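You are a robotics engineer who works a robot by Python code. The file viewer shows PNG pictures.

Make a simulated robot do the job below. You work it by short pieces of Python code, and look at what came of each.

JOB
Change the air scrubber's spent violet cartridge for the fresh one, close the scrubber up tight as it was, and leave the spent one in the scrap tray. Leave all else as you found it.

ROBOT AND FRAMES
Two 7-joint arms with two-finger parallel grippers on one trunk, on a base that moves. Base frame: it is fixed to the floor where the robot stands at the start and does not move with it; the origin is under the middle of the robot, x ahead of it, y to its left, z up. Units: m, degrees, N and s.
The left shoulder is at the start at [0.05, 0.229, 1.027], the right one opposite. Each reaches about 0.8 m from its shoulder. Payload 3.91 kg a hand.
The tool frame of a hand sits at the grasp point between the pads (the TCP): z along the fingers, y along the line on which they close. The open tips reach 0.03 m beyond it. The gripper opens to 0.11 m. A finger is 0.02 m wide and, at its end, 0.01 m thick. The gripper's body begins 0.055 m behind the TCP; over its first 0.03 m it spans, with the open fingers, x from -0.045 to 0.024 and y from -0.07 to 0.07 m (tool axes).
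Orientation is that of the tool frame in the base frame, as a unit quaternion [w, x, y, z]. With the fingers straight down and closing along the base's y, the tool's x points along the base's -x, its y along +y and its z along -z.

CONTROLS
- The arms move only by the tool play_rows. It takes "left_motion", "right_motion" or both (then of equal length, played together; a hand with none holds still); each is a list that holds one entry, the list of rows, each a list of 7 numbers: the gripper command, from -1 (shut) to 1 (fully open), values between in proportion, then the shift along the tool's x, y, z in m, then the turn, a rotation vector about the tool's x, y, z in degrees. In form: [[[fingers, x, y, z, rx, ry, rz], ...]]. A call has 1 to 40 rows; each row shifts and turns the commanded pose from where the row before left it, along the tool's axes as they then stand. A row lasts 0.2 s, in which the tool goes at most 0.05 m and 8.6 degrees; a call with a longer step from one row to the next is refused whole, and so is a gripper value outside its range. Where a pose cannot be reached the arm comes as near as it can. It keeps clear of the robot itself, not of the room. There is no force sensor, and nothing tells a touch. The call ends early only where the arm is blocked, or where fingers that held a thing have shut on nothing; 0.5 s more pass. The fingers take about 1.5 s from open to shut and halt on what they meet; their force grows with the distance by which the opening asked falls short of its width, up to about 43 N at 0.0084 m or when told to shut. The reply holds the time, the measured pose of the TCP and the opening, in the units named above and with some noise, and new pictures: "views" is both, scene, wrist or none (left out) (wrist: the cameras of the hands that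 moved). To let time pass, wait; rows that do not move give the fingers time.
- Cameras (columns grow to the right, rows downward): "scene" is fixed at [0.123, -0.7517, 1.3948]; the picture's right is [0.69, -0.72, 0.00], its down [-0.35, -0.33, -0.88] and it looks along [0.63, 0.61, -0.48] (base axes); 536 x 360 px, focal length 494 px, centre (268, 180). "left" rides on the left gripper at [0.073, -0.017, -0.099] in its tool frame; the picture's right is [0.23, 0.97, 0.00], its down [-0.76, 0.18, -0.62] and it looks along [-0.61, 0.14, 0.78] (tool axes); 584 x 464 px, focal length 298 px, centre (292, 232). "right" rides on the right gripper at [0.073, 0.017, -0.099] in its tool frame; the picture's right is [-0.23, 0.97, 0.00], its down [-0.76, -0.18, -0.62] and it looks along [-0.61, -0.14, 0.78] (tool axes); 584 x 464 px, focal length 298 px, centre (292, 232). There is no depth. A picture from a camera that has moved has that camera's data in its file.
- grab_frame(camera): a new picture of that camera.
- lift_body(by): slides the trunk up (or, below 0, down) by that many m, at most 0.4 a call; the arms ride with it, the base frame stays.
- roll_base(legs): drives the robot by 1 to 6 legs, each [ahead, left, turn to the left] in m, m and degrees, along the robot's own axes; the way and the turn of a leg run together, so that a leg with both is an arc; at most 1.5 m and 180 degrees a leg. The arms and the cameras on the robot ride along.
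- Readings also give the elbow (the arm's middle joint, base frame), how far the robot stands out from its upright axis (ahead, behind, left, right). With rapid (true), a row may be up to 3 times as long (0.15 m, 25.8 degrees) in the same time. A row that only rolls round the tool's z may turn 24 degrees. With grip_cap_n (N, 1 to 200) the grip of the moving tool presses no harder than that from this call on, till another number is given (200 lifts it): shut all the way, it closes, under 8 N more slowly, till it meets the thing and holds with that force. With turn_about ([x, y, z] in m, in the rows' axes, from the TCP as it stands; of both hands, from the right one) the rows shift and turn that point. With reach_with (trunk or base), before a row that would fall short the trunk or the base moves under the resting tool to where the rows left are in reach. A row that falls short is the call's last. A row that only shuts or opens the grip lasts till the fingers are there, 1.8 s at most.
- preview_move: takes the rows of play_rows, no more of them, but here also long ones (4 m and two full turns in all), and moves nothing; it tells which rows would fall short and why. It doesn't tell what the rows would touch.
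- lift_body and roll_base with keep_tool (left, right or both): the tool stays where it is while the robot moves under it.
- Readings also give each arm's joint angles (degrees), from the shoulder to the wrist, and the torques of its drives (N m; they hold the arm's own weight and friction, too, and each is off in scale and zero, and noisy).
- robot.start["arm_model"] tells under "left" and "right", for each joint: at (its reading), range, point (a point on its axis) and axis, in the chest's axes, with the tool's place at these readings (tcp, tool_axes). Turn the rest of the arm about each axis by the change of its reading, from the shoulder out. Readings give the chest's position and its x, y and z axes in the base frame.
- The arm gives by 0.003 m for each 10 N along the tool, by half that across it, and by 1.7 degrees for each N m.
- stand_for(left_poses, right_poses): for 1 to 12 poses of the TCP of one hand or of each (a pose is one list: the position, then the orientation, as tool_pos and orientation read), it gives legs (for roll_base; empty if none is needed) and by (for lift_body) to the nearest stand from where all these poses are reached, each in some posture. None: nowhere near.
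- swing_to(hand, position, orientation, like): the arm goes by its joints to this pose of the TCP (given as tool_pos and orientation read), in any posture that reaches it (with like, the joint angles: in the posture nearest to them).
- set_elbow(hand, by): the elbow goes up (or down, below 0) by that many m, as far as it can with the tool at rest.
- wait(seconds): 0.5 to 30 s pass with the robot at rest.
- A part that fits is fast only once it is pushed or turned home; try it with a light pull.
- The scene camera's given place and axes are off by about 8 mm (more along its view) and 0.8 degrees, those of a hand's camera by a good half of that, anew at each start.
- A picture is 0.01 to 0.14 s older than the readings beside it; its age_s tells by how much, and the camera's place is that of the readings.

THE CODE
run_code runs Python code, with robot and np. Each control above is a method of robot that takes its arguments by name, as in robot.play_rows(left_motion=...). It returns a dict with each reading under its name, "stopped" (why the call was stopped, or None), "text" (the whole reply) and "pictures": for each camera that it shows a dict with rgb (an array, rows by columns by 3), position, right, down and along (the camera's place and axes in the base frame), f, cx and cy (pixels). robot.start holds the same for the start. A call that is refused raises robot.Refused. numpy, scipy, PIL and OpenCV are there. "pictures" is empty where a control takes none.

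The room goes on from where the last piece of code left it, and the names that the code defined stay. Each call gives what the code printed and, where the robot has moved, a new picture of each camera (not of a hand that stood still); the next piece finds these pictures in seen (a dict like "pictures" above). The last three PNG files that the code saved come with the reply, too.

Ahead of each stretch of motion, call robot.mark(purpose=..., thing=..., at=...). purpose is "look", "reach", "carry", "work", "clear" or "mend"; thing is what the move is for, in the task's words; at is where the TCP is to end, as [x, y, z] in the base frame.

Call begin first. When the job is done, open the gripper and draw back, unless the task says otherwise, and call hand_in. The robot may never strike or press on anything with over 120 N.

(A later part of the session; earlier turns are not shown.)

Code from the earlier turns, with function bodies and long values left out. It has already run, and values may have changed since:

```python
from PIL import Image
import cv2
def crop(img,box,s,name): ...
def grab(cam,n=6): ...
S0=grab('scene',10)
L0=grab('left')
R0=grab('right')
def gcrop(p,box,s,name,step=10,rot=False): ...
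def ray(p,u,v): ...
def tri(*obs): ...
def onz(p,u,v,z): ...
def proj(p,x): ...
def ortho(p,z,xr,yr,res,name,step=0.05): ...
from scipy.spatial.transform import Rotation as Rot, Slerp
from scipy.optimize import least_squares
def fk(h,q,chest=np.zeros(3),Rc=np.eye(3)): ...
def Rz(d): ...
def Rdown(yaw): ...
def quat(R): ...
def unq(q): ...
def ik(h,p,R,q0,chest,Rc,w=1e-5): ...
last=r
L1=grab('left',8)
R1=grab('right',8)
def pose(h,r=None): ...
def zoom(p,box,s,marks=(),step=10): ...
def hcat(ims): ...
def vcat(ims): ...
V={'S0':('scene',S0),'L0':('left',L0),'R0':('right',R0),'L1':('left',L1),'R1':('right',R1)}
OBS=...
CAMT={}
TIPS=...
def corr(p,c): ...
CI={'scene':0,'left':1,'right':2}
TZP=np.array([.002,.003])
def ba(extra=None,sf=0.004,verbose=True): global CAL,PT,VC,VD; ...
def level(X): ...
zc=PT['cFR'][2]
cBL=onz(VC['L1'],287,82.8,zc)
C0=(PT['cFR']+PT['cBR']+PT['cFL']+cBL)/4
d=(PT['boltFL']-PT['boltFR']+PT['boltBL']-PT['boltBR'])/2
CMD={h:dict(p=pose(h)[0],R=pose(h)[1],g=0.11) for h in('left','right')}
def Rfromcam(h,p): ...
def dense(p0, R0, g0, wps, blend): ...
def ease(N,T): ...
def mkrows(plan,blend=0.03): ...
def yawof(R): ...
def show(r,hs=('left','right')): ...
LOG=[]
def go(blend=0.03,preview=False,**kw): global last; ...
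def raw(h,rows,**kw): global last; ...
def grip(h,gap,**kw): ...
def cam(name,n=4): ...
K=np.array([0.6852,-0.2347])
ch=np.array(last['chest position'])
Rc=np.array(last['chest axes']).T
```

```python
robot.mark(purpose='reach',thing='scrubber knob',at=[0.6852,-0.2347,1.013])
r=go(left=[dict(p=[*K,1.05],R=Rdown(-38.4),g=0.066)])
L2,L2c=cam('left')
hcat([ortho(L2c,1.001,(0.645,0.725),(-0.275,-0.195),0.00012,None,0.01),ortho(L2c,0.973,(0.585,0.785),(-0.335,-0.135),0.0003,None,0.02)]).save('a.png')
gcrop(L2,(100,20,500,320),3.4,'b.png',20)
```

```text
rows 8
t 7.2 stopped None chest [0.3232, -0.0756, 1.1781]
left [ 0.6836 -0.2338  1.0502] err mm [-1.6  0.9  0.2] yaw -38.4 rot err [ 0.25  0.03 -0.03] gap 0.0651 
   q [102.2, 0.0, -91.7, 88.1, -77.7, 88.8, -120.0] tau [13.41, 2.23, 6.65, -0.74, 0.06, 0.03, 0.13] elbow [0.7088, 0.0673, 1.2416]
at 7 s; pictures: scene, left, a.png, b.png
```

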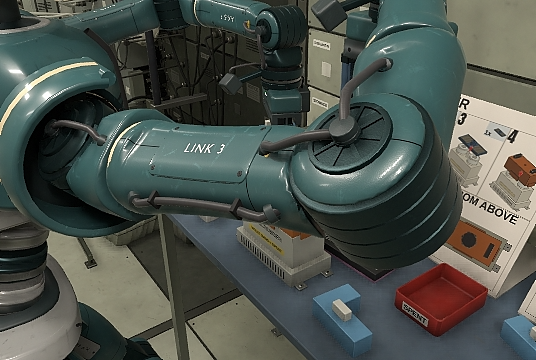

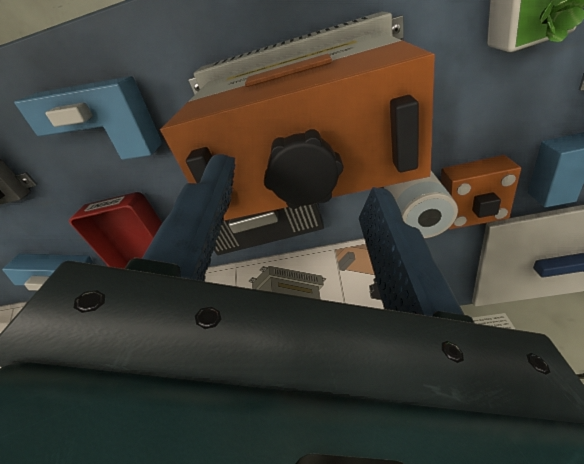

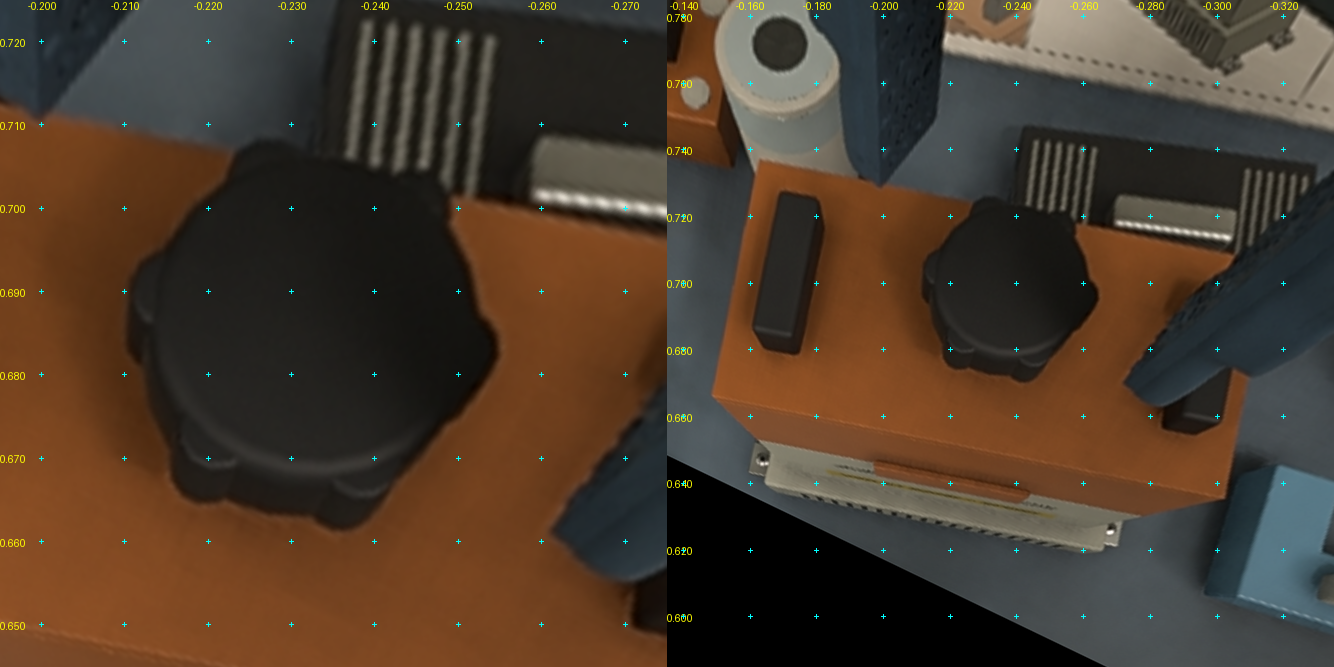

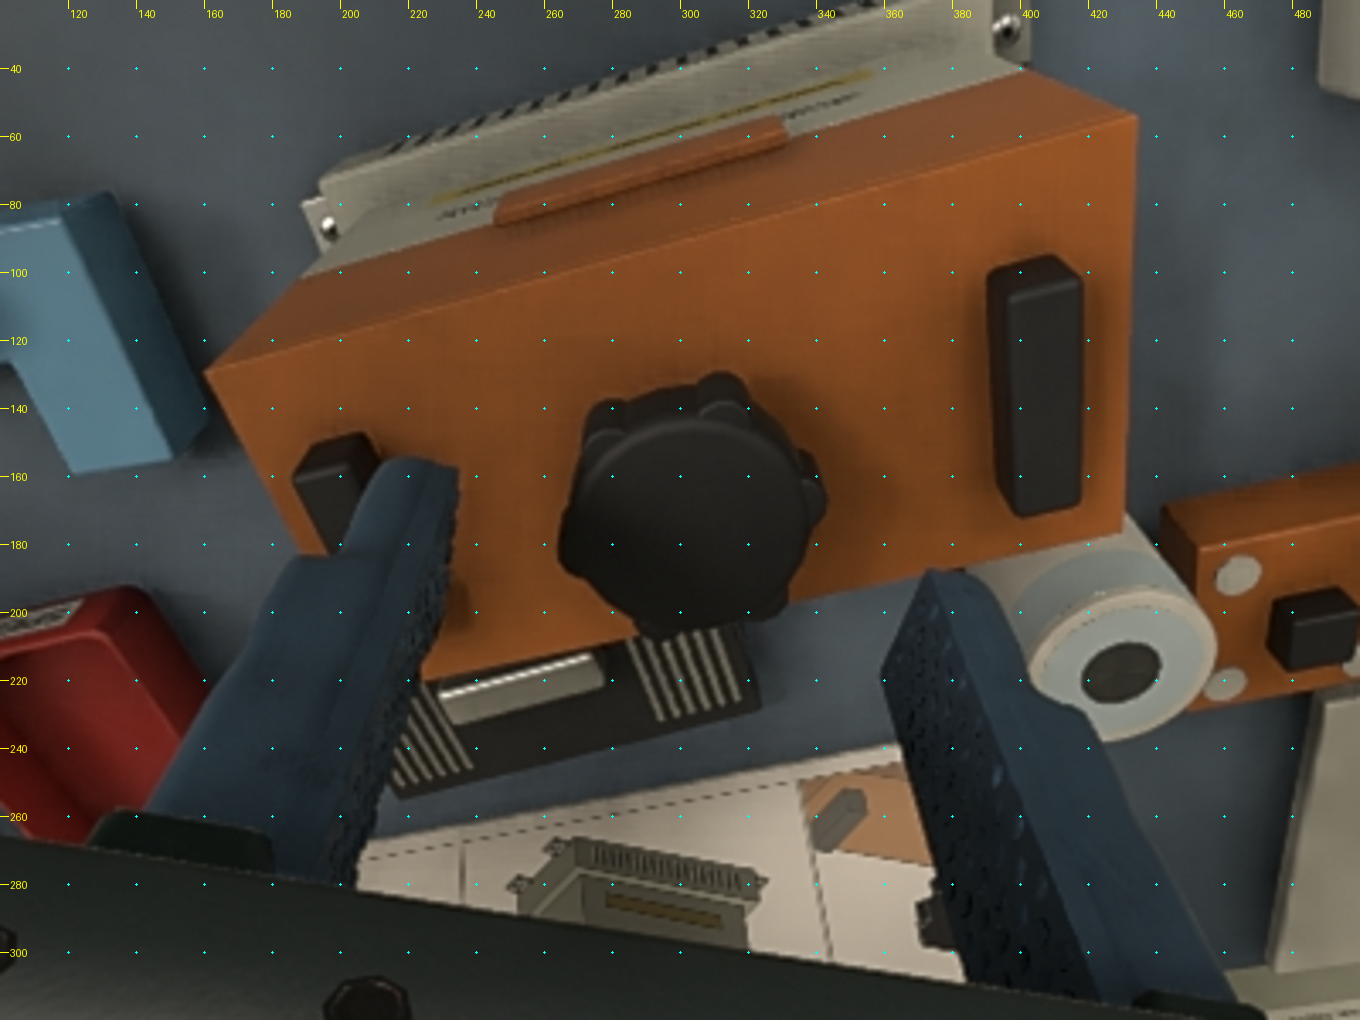

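```python
V['L2']=('left',L2)
def add(view,**o):
    for n,uv in o.items():OBS.setdefault(n,{})[view]=uv
add('L1',cBL=(287,82.8),o1=(320.4,141.7),o2=(313,166))
add('L2',boltFR=(196.8,87.3),boltFL=(396,28.3),cFR=(160,129.2),cFL=(434.6,54),cBL=(430.5,176.2),clFR=(189,101.5),fresh=(429.6,217.6),La=(118.2,84.3),Ld=(150.3,154.8),Le=(121.5,159.4),blkBR=(217.7,255.3),blkBL=(324,228),o1=(464,189),o2=(460,221))
def level2(X):
    o=list(level(X))+[(X['cBL'][2]-X['cFL'][2])/0.0003]+list((X['cBL']+X['cFR']-X['cFL']-X['cBR'])[:2]/0.0003)
    o+=list((X['cBL']+X['cFR']+X['cFL']+X['cBR']-X['boltBL']-X['boltFR']-X['boltFL']-X['boltBR'])[:2]/4/0.0003)
    return np.array(o)
ba(level2)
for n in ['boltFR','cFR','cFL','cBL','cBR','clFR','fresh']:print(n,PT[n])
C0=(PT['cFR']+PT['cBR']+PT['cFL']+PT['cBL'])/4;print(C0)
def hand_of(k):
    h=V[k][0];c=corr(CAMT[h],CAL[h]);p=VC[k]
    M=np.array([p['right'],p['down'],p['along']]).T;N=np.array([c['right'],c['down'],c['along']]).T;R=M@N.T
    return p['position']-R@c['position'],R
t,R=hand_of('L2');print('hand',t,yawof(R),R[:,2])
t,R=pose('left');print(R.T@(L2['position']-t))
print(fk('left',last['left_joint angles'],np.array(last['chest position']),np.array(last['chest axes']).T)[0])
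pc=corr(CAMT['left'],CAL['left']);print(onz(pc,235,157.5,0.03),onz(pc,373,187.3,0.03),onz(pc,358.5,218.7,0.03))
```

```text
cost 47.068387327796465 tip [-0.0005  0.0014]
[[-0.0025  0.0024  0.0034  0.0073 -0.0037  0.0122  0.0017]
 [-0.0038 -0.0011 -0.0005 -0.0027 -0.0043  0.0002  0.    ]
 [-0.0011  0.0003  0.001   0.0019 -0.0052 -0.0007  0.0023]]
res boltFR L0 [0.0317 1.0955]
boltFR [ 0.638  -0.3238  0.8233]
cFR [ 0.6363 -0.3037  0.9725]
cFL [ 0.6667 -0.1505  0.9726]
cBL [ 0.7376 -0.1641  0.9725]
cBR [ 0.7073 -0.3173  0.9726]
clFR [ 0.6371 -0.3028  0.9141]
fresh [ 0.8229 -0.1592  0.9154]
[ 0.687  -0.2339  0.9726]
hand [ 0.6841 -0.2346  1.05  ] -38.75512939359494 [ 0.0007  0.003  -1.    ]
[ 0.0734 -0.016  -0.0988]
[ 0.6841 -0.2351  1.0507]
[ 0.0097 -0.0339  0.03  ] [0.0096 0.0341 0.03  ] [-0.0101  0.0341  0.03  ]
at 7 s; pictures: none, as the robot has not moved
```

```python
CMD['left']['p']=np.array([0.684,-0.2346,1.0502]);K=np.array([0.6868,-0.2338])
r=go(left=[dict(p=[*K,1.013],g=0.054,v=0.02)])
L3,L3c=cam('left')
def toolcam(h,p):
    c=corr(CAMT[h],CAL[h]);c['rgb']=p['rgb'];return c
def bright(im,g=0.55): return Image.fromarray((255*(np.array(im)/255.)**g).astype(np.uint8))
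hcat([bright(ortho(L3c,1.001,(0.645,0.725),(-0.275,-0.195),0.00012,None,0.01)),bright(ortho(toolcam('left',L3),0.012,(-.04,.04),(-.04,.04),0.00012,None,0.01))]).save('a.png')
gcrop(L3,(100,20,500,320),3.4,'b.png',20)
```

```text
rows 4
t 8.5 stopped None chest [0.3246, -0.0752, 1.1762]
left [ 0.6879 -0.2333  1.015 ] err mm [1.1 0.5 2. ] yaw -38.4 rot err [ 0.22 -0.08 -0.03] gap 0.0541 
   q [99.9, 0.0, -95.6, 88.6, -80.0, 84.9, -120.1] tau [13.17, 1.9, 6.65, -0.31, -0.02, -0.05, 0.12] elbow [0.713, 0.0661, 1.2278]
at 9 s; pictures: scene, left, a.png, b.png
```

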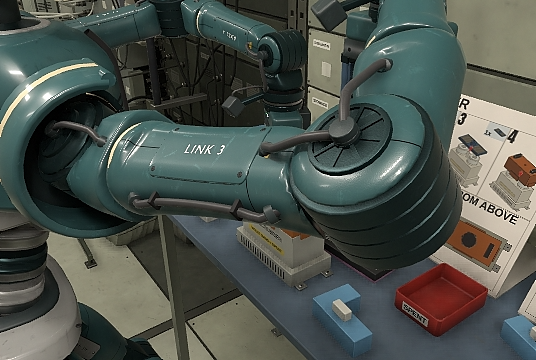

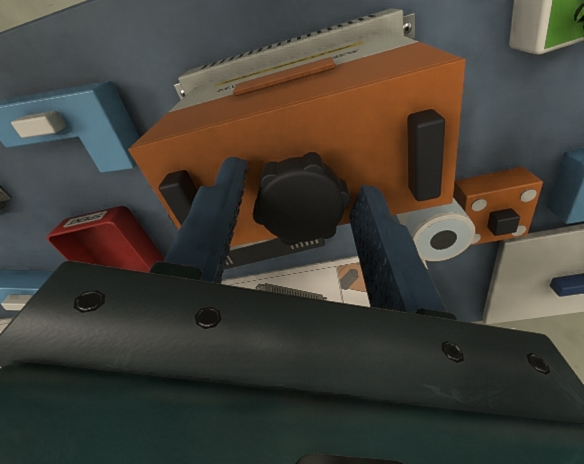

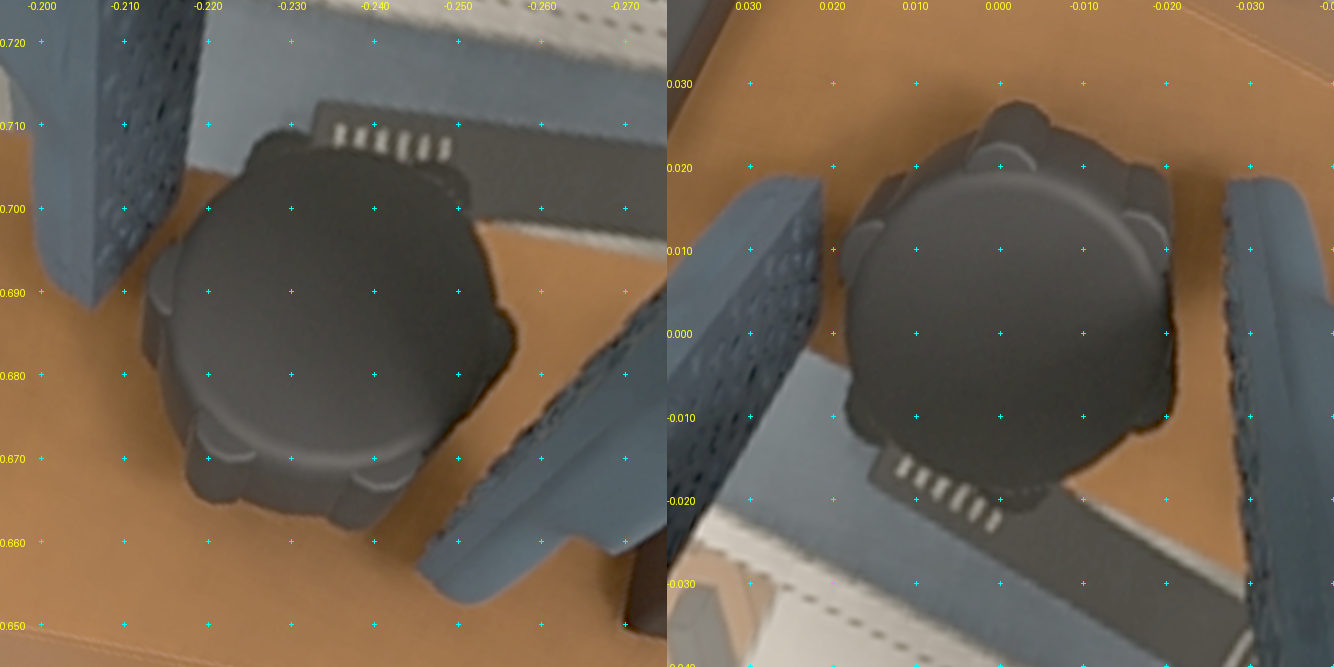

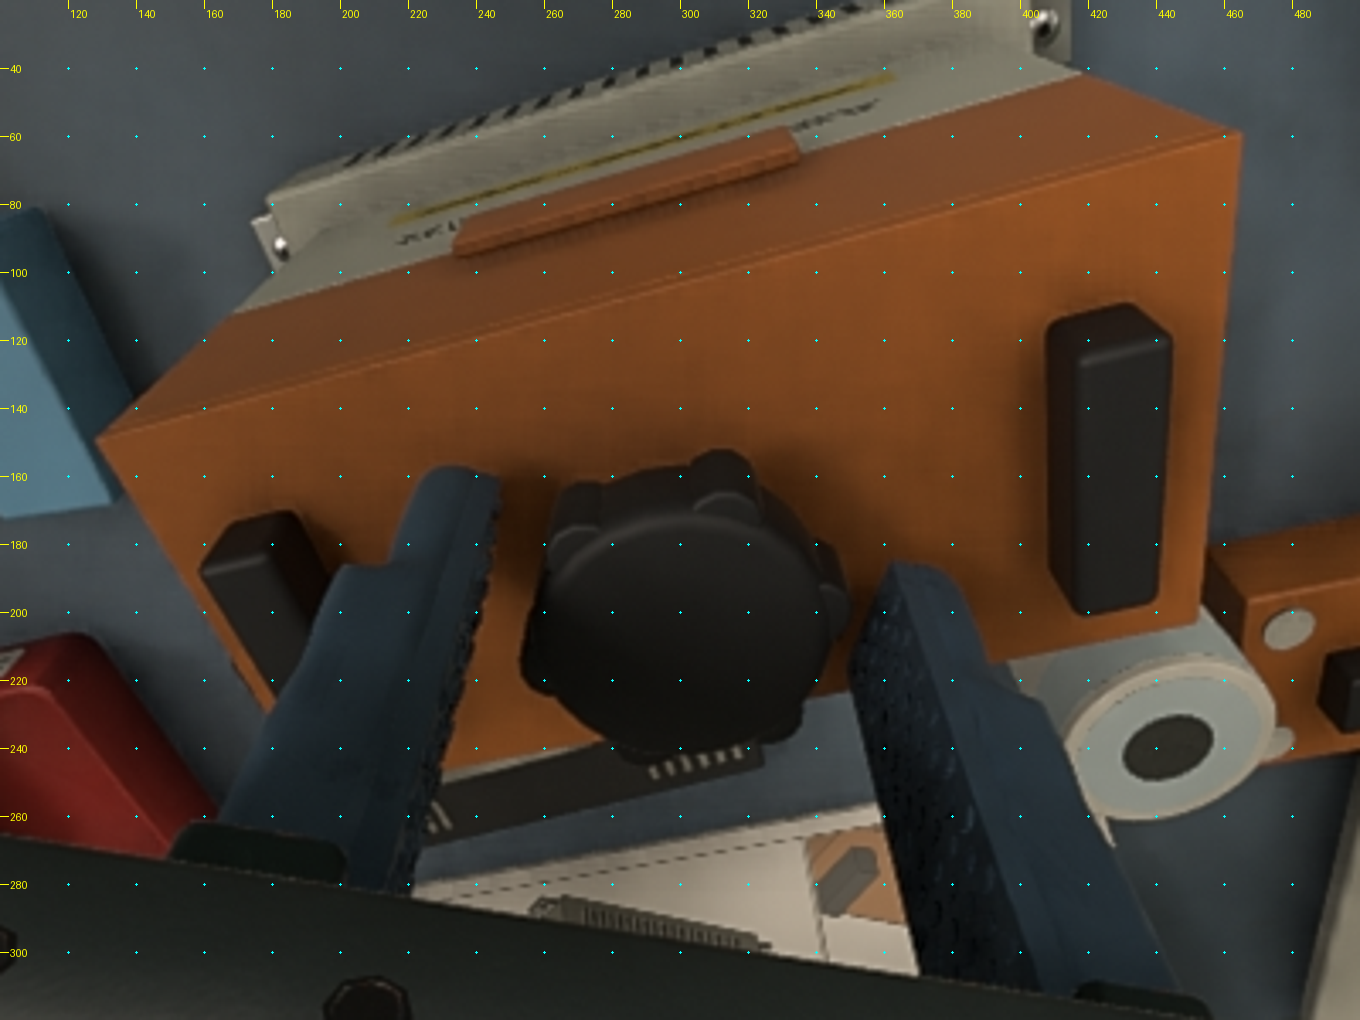

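```python
V['L3']=('left',L3)
add('L3',boltFL=(407,27.2),cFR=(128.3,149.6),cFL=(465.3,59.3),cBL=(452.8,202.6),clFR=(168.3,112),fresh=(443.6,239.7),blkBL=(324.8,244.8),o1=(479.2,204.6))
robot.mark(purpose='work',thing='scrubber knob (unscrew)',at=[0.687,-0.234,1.015])
r=raw('left',[[-1,0,-0.0007,0.0005,0,0,0],[-1,0,0,0,0,0,0]])
L4,_=cam('left');R4,R4c=cam('right')
r=raw('left',[[-1,0,0,0,0,0,-a] for a in(8,16,21,21,21,21,12)])
L5,L5c=cam('left');R5,R5c=cam('right')
hcat([zoom(R4,(500,30,584,130),7),zoom(R5,(500,30,584,130),7)]).save('a.png')
gcrop(L5,(100,0,500,320),3.4,'b.png',20)
hcat([bright(ortho(toolcam('left',p),0.013,(-.04,.04),(-.04,.04),0.00012,None,0.01)) for p in(L4,L5)]).save('c.png')
```

```text
t 9.5 stopped None chest [0.3246, -0.0751, 1.1762]
left [ 0.6875 -0.2344  1.0135] err mm [ 1.1 -0.1  1. ] yaw -38.5 rot err [ 0.    0.   -0.14] gap 0.0396 
   q [99.7, -0.1, -95.6, 88.6, -80.1, 84.7, -120.1] tau [12.73, 1.38, 6.38, -0.99, 0.1, 0.13, 0.16] elbow [0.7115, 0.0628, 1.228]
t 11.3 stopped None chest [0.323, -0.0757, 1.1772]
left [ 0.6874 -0.2343  1.0139] err mm [1.  0.  1.4] yaw 81.7 rot err [0.09 0.07 0.12] gap 0.0396 
   q [105.5, -1.0, -101.9, 88.6, -73.8, 78.8, -1.3] tau [12.5, 0.7, 6.37, -1.96, -0.21, -1.0, 0.18] elbow [0.7053, 0.0603, 1.2577]
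at 11 s; pictures: scene, left, a.png, b.png, c.png
```

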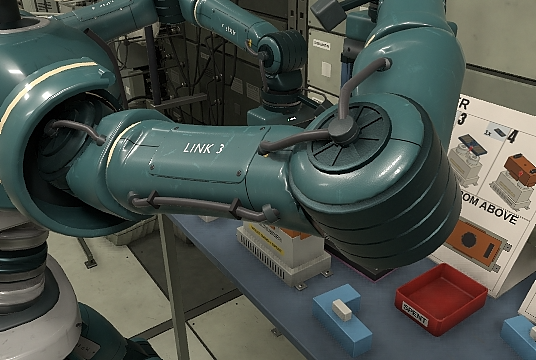

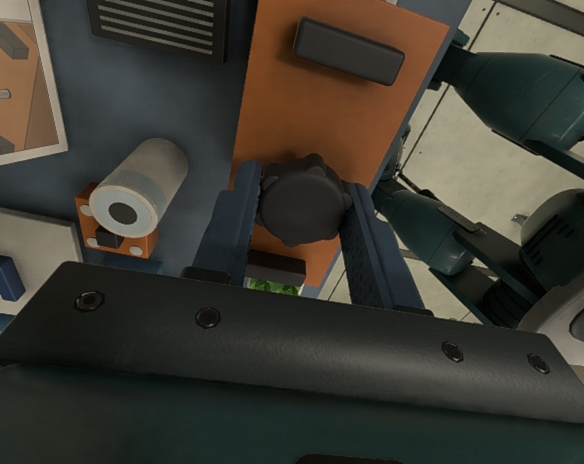

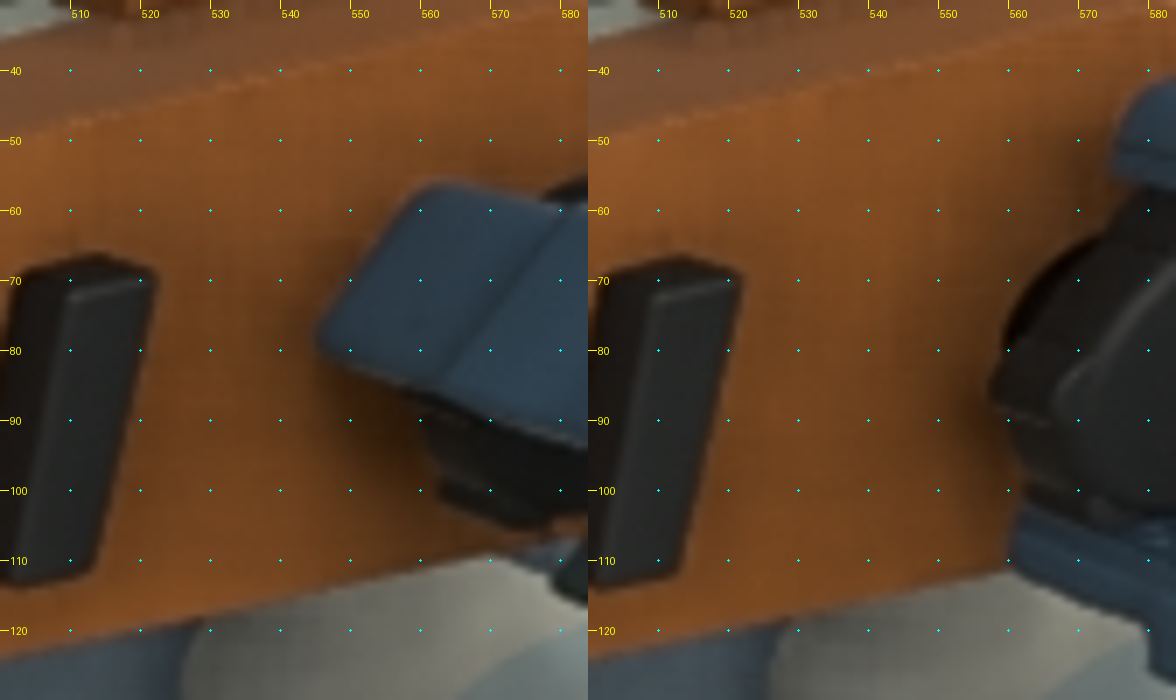

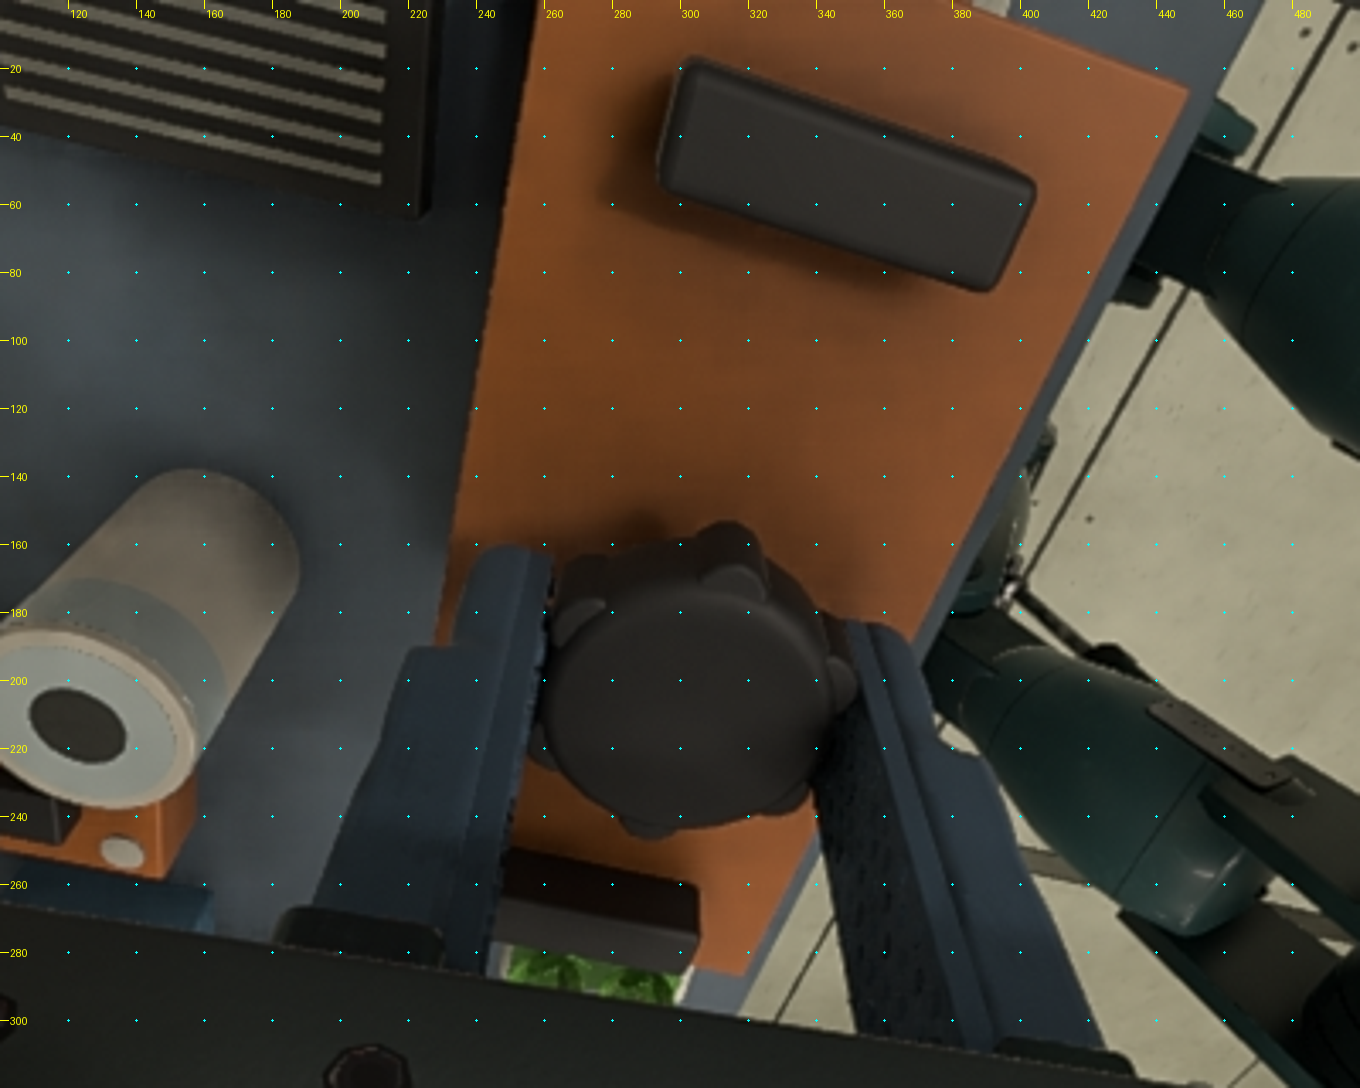

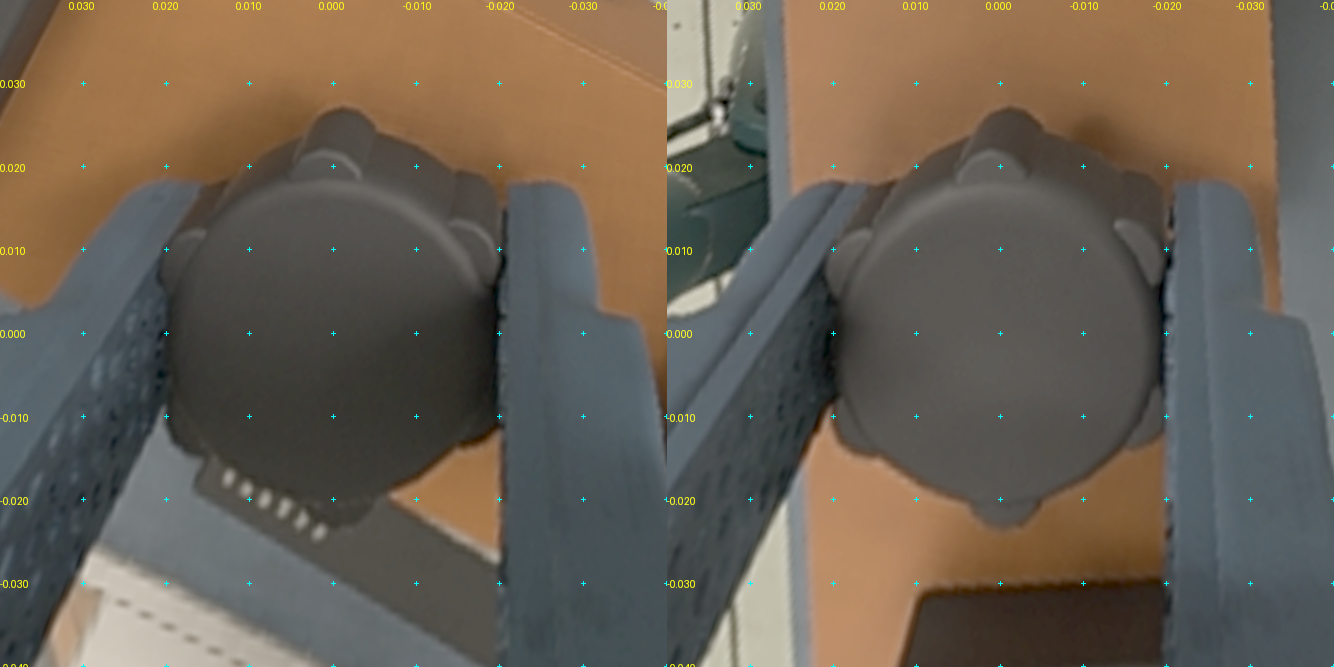

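```python
V['L5']=('left',L5)
add('L5',cFR=(449.3,26.5),cFL=(319,287),fresh=(122.8,213.2),blkBL=(None,None)) ; del OBS['blkBL']['L5']
def roll(h,deg,dz=0,g=None,step=22,pre=(),post=()):
    # deg>0: counter-clockwise seen from above; dz>0: up
    N=int(np.ceil(abs(deg)/step+1.5));s=np.diff(np.r_[0,ease(N,1.0)])
    gg=(CMD[h]['g'] if g is None else g)/0.055-1
    return list(pre)+[[gg,0,0,-dz*k,0,0,-deg*k] for k in s]+list(post)
try:
    r=raw('left',roll('left',160,0.002));ROLLZ=True
except robot.Refused as e:
    print(e);ROLLZ=False
    r=raw('left',roll('left',160,0.002),rapid=True)
L6,L6c=cam('left');R6,R6c=cam('right')
hcat([zoom(R1,(500,30,584,130),7),zoom(R6,(500,30,584,130),7)]).save('a.png')
gcrop(L6,(100,0,500,320),3.4,'b.png',20)
```

```text
t 13.5 stopped None chest [0.3228, -0.0762, 1.1767]
left [ 0.6873 -0.2347  1.0145] err mm [ 0.9 -0.4  0. ] yaw -118.4 rot err [-0.2  -0.12 -0.01] gap 0.0396 
   q [121.1, -6.5, -118.3, 88.9, -54.3, 63.2, 151.1] tau [13.94, 4.68, 4.46, -4.41, -0.42, -0.18, 0.2] elbow [0.6665, 0.0397, 1.3276]
at 14 s; pictures: scene, left, a.png, b.png
```

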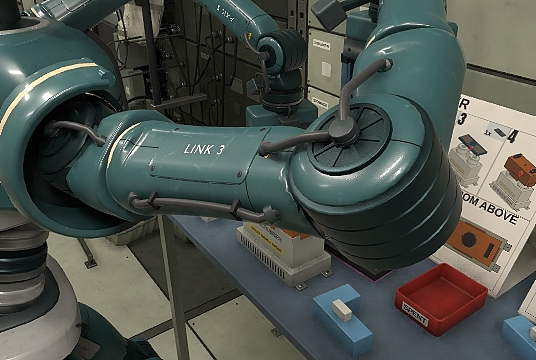

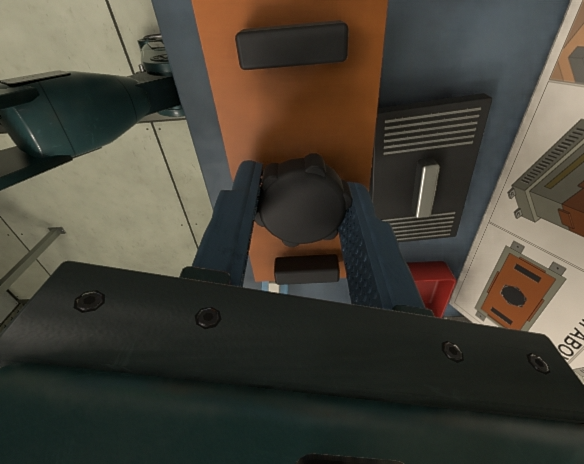

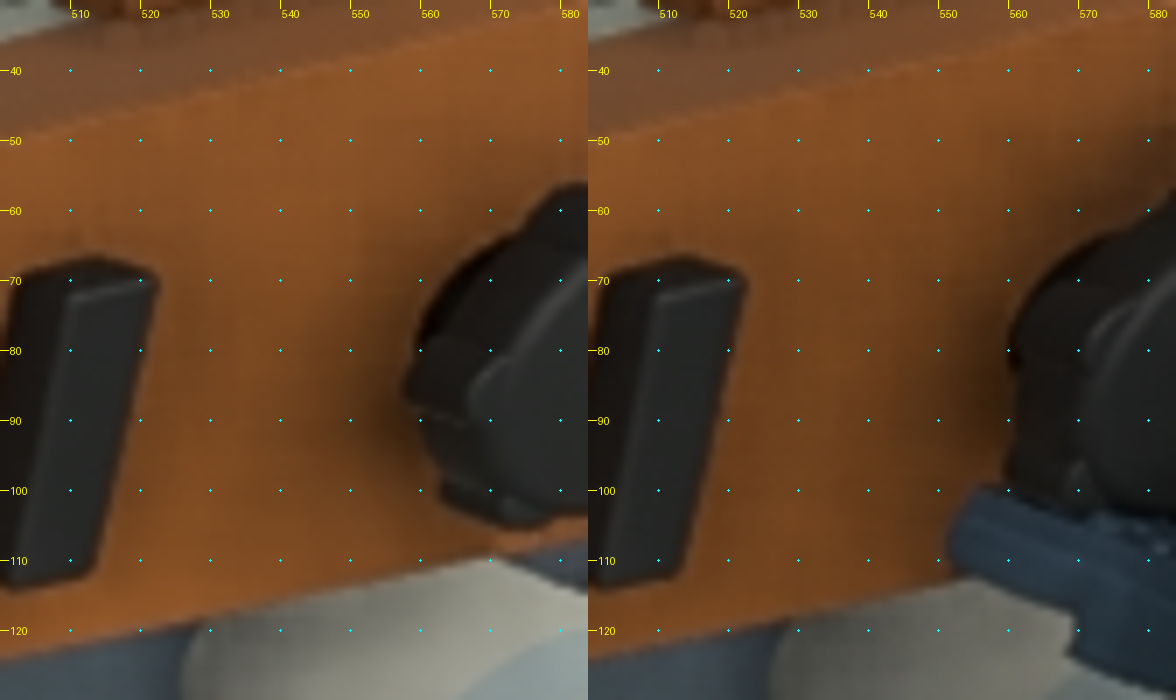

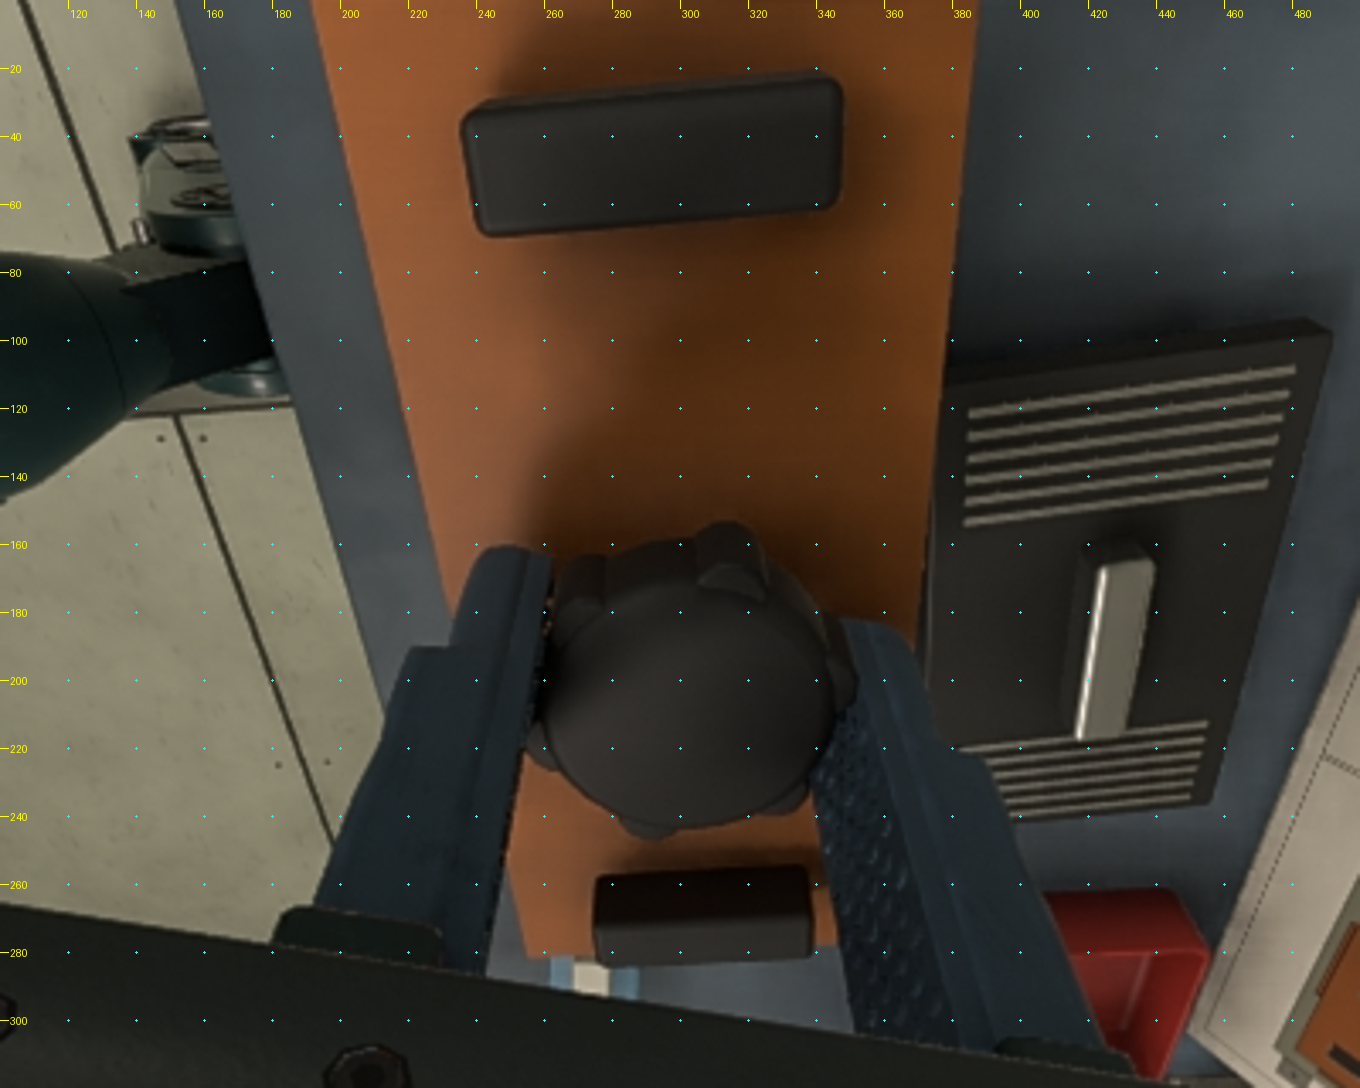

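```python
V['L6']=('left',L6)
add('L6',cFR=(255.2,281.6),blkBL=(491.8,97.3),blkBR=(456,236.3))
GO=0.054/0.055-1
def still(g):return [g,0,0,0,0,0,0]
r=raw('left',roll('left',-300,-0.0007,g=0.054,step=23.5,pre=[still(GO)],post=[still(-1)]))
L7,L7c=cam('left');R7,R7c=cam('right')
assert not r['stopped'] and 0.038<r['left_finger_gap']<0.042
r=raw('left',roll('left',300,0.003))
TURN=580
L8,L8c=cam('left');R8,R8c=cam('right')
hcat([bright(zoom(p,(540,40,584,120),10,step=5)) for p in(R1,R7,R8)]).save('a.png')
hcat([bright(ortho(toolcam('left',p),0.013,(-.04,.04),(-.04,.04),0.00012,None,0.01)) for p in(L7,L8)]).save('c.png')
print(proj(R8c,[0.68,-0.243,0.973]),proj(R8c,[0.68,-0.243,0.983]))
```

```text
t 18.4 stopped None chest [0.3231, -0.0762, 1.1776]
left [ 0.6876 -0.2343  1.0147] err mm [1.2 0.  0.9] yaw -58.6 rot err [-0.14  0.21 -0.17] gap 0.0396 
   q [97.9, 0.1, -93.8, 88.5, -81.8, 86.3, -139.9] tau [13.22, 1.64, 7.07, -0.13, -0.02, -0.14, 0.08] elbow [0.7133, 0.0622, 1.2152]
t 22.1 stopped None chest [0.3234, -0.0746, 1.1766]
left [ 0.6867 -0.2353  1.0144] err mm [ 0.3 -1.  -2.4] yaw -118.2 rot err [0.1  0.06 0.25] gap 0.0396 
   q [120.5, -6.3, -117.5, 88.7, -55.0, 64.2, 151.5] tau [14.59, 5.51, 5.54, -4.26, -0.31, 0.18, 0.25] elbow [0.6686, 0.0392, 1.3245]
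[562.2558  70.3075] [569.8894  72.4455]
at 22 s; pictures: scene, a.png, c.png
```

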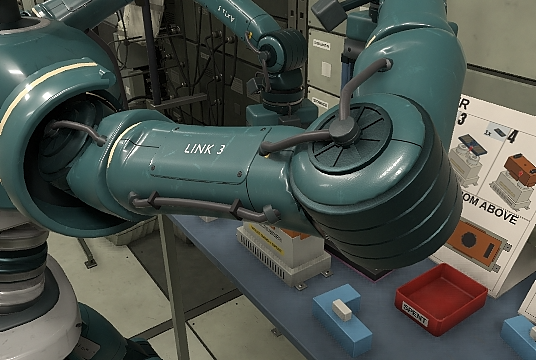

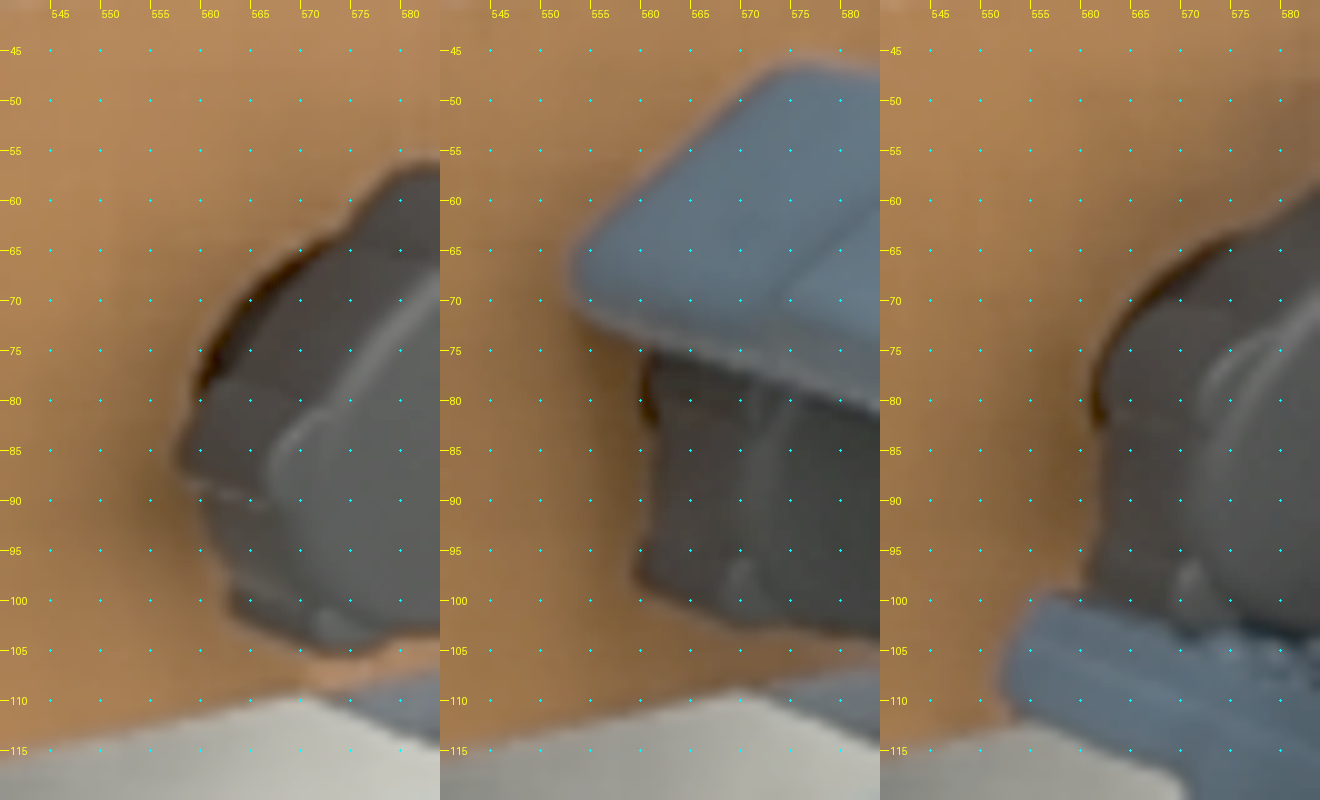

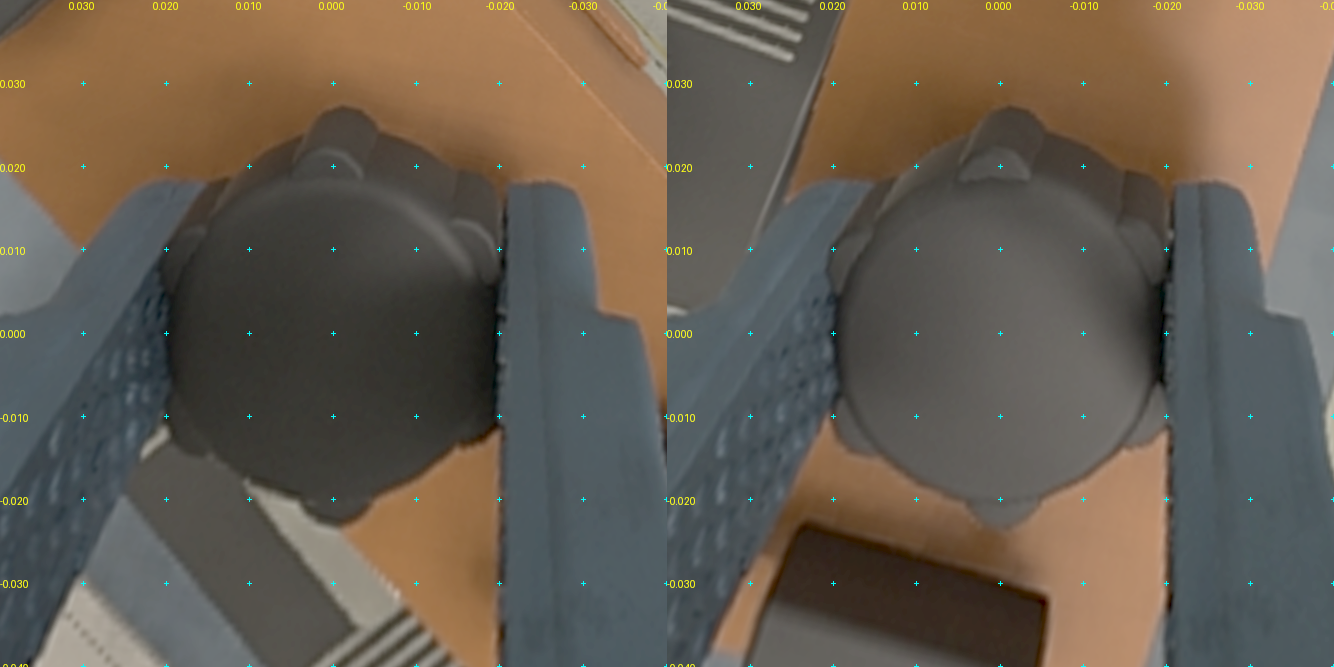

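```python
def edgex(p,rows=(86,92),x0=552,x1=576):
    a=p['rgb'][rows[0]:rows[1],x0:x1,0].astype(float).mean(0);t=(a[:3].mean()*0.85+a.min())/2
    i=np.argmax(a<t);return x0+i-0.5+(a[i-1]-t)/(a[i-1]-a[i])
print([round(edgex(p),2) for p in(R6,R7,R8)])
def stroke():
    global TURN,Ra,Rb,La,Lb
    r=raw('left',roll('left',-300,-0.0019,g=0.054,step=23.5,pre=[still(GO)],post=[still(-1)]))
    La,_=cam('left');Ra,_=cam('right')
    assert not r['stopped'] and 0.038<r['left_finger_gap']<0.042
    r=raw('left',roll('left',300,0.003));TURN+=300
    Lb,_=cam('left');Rb,_=cam('right')
    print(TURN,[round(edgex(p),2) for p in(Ra,Rb)])
    hcat([bright(zoom(p,(540,40,584,120),8,step=5)) for p in(Ra,Rb)]+[bright(ortho(toolcam('left',Lb),0.013,(-.04,.04),(-.04,.04),0.000125,None,0.01))]).save('a.png')
stroke()
```

```text
[np.float64(560.83), np.float64(560.63), np.float64(561.78)]
t 26.9 stopped None chest [0.3224, -0.074, 1.1783]
left [ 0.6864 -0.2346  1.0154] err mm [ 0.  -0.3  0.5] yaw -58.4 rot err [-0.21 -0.14 -0.01] gap 0.0394 
   q [97.7, 0.2, -93.2, 88.8, -82.3, 86.8, -139.6] tau [13.48, 1.17, 6.58, -0.28, 0.02, -0.03, 0.13] elbow [0.7126, 0.0661, 1.2185]
t 30.7 stopped None chest [0.3234, -0.0738, 1.1785]
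left [ 0.6868 -0.2344  1.0168] err mm [ 0.4 -0.1 -1.1] yaw -118.0 rot err [-0.12  0.2   0.41] gap 0.0394 
   q [120.1, -5.8, -116.7, 88.7, -55.7, 64.8, 152.1] tau [14.7, 4.85, 6.6, -4.1, -0.05, -0.19, 0.11] elbow [0.6711, 0.0396, 1.3245]
880 [np.float64(560.8), np.float64(562.08)]
at 31 s; pictures: scene, a.png
```

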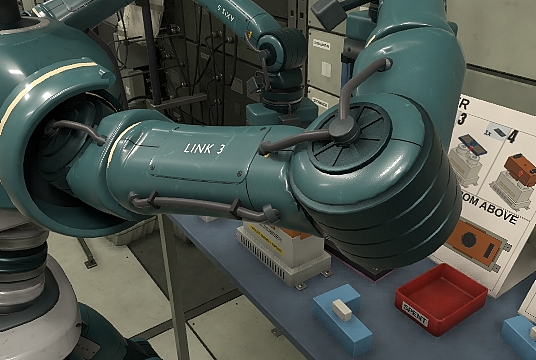

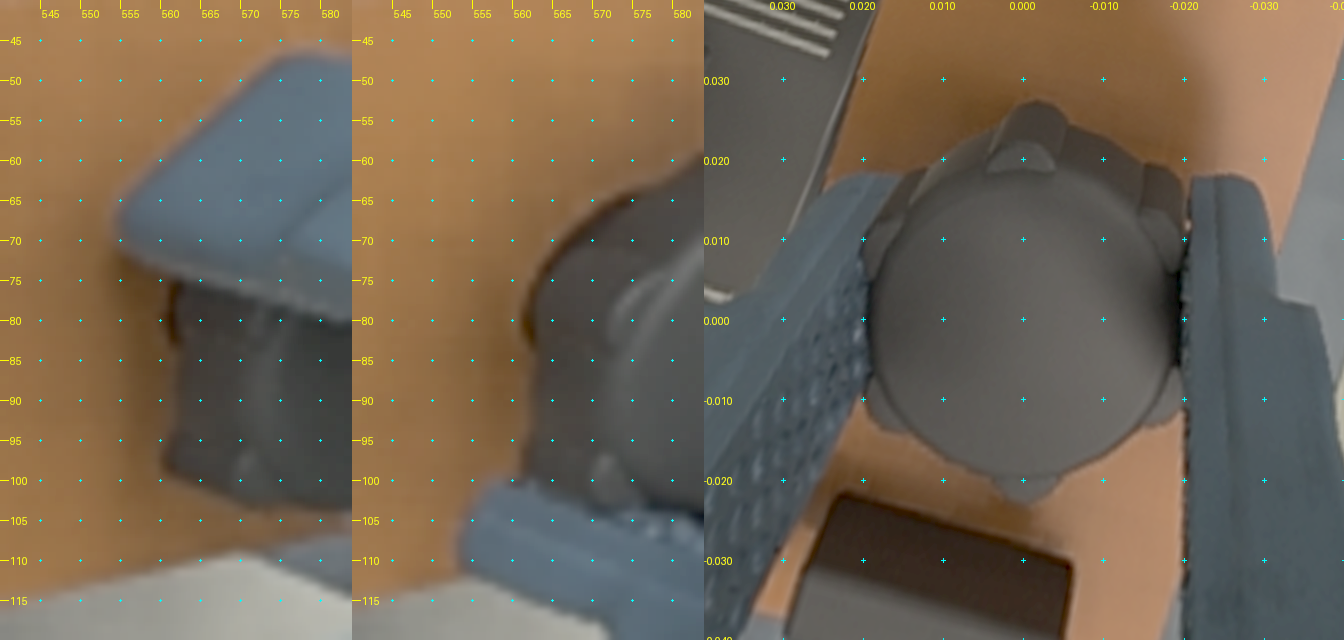

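```python
def shift(a,b,box):
    A=cv2.cvtColor(a['rgb'],cv2.COLOR_RGB2GRAY).astype(np.float32);B=cv2.cvtColor(b['rgb'],cv2.COLOR_RGB2GRAY).astype(np.float32)
    T=A[box[1]:box[3],box[0]:box[2]];W=np.array([[1,0,box[0]],[0,1,box[1]]],np.float32)
    cc,W=cv2.findTransformECC(T,B,W,cv2.MOTION_TRANSLATION,(3,200,1e-6),None,1)
    return W[:,2]-box[:2]
for n,p in dict(R4=R4,R5=R5,R6=R6,R7=R7,R8=R8,Ra=Ra,Rb=Rb).items():
    s=shift(R1,p,(485,58,530,118));print(n,s,round(edgex(p)-s[0],2),round(edgex(p,(77,81))-s[0],2))
print('R1',edgex(R1,(77,81)))
for n,p in dict(L6=L6,L8=L8,Lb=Lb).items():
    print(n,[shift(L6,p,b) for b in[(185,10,250,75),(330,10,400,75),(262,250,335,284)]])
for u,v in[(215,40),(365,40),(300,262)]:
    X=onz(L6c,u,v,0.977);print(proj(L6c,X-[0,0,0.001])-[u,v])
hcat([bright(ortho(toolcam('left',p),0.013,(-.03,.03),(-.012,.012),0.0001,None,0.01)) for p in(L4,L6,L7,L8,La,Lb)]).save('c.png')
```

```text
R4 [ 0.144  -0.2328] 559.75 553.22
R5 [-0.3154 -0.0095] 558.9 559.57
R6 [0.0919 0.0176] 560.74 559.79
R7 [ 0.1547 -0.231 ] 560.48 559.47
R8 [ 0.1968 -0.2652] 561.59 560.64
Ra [ 0.1277 -0.2217] 560.67 560.0
Rb [-0.0938 -0.3024] 562.17 561.29
R1 559.323727735369
L6 [array([0., 0.]), array([0., 0.]), array([0., 0.])]
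L8 [array([ 1.4321, -1.1354]), array([ 0.4091, -0.4143]), array([-0.1057, -0.8875])]
Lb [array([ 2.5428, -1.6318]), array([-0.3698, -0.4494]), array([-0.2958, -3.0374])]
[ 0.5256 -0.3291]
[-0.4941 -0.3293]
[-0.0316 -1.1141]
at 31 s; pictures: c.png
```

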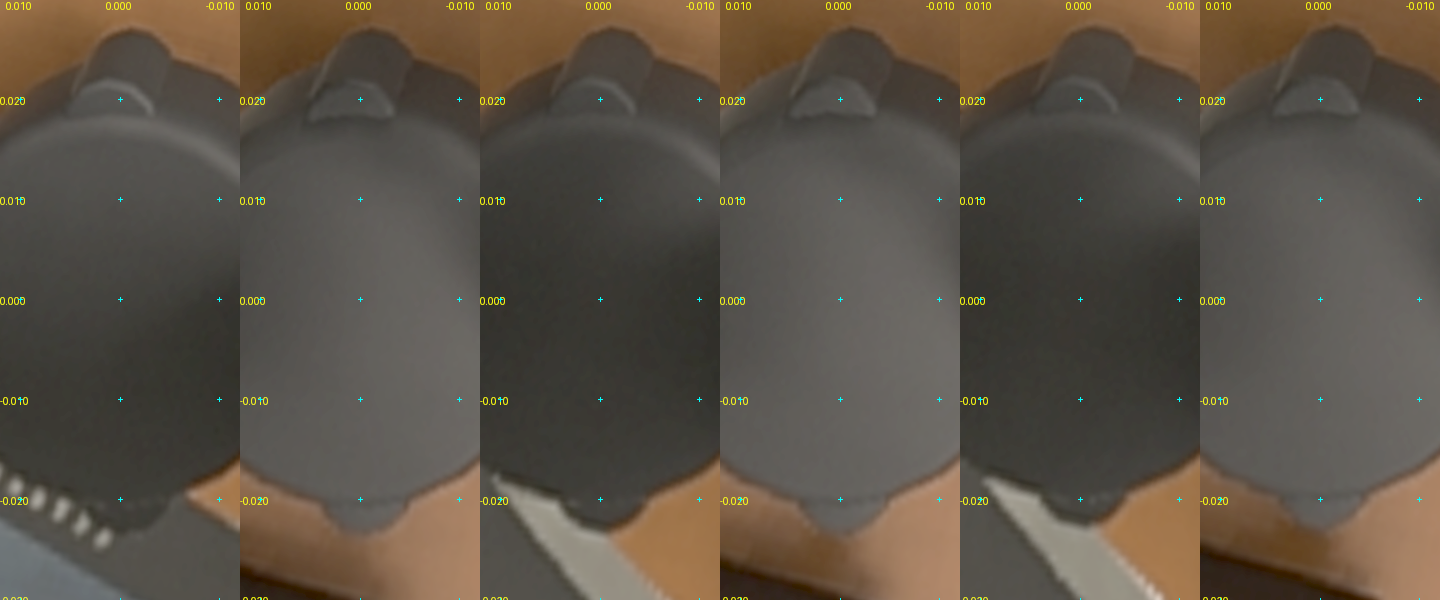

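```python
r=raw('left',[[-1,0,0,-0.0015,0,0,0]]*2)
Lc,_=cam('left');Rc_,_=cam('right')
print([shift(Lb,Lc,b) for b in[(185,10,250,75),(330,10,400,75),(262,250,335,284)]],shift(Lb,Lc,(295,148,330,180)))
p=Rc_;s=shift(R1,p,(485,58,530,118));print(s,round(edgex(p)-s[0],2),round(edgex(p,(77,81))-s[0],2))
```

```text
t 31.2 stopped None chest [0.3236, -0.074, 1.1784]
left [ 0.6868 -0.2344  1.0168] err mm [ 0.4 -0.1 -4.1] yaw -118.0 rot err [-0.12  0.2   0.41] gap 0.0394 
   q [120.1, -5.8, -116.7, 88.7, -55.7, 64.9, 152.0] tau [17.29, 5.78, 8.59, -6.69, -0.5, -0.34, 0.08] elbow [0.6711, 0.0396, 1.3245]
[array([-0.0007, -0.0159]), array([-0.0063,  0.0182]), array([0.1535, 0.0172])] [-0.0395 -0.012 ]
[ 0.4129 -0.5426] 562.34 561.46
at 31 s; pictures: scene
```

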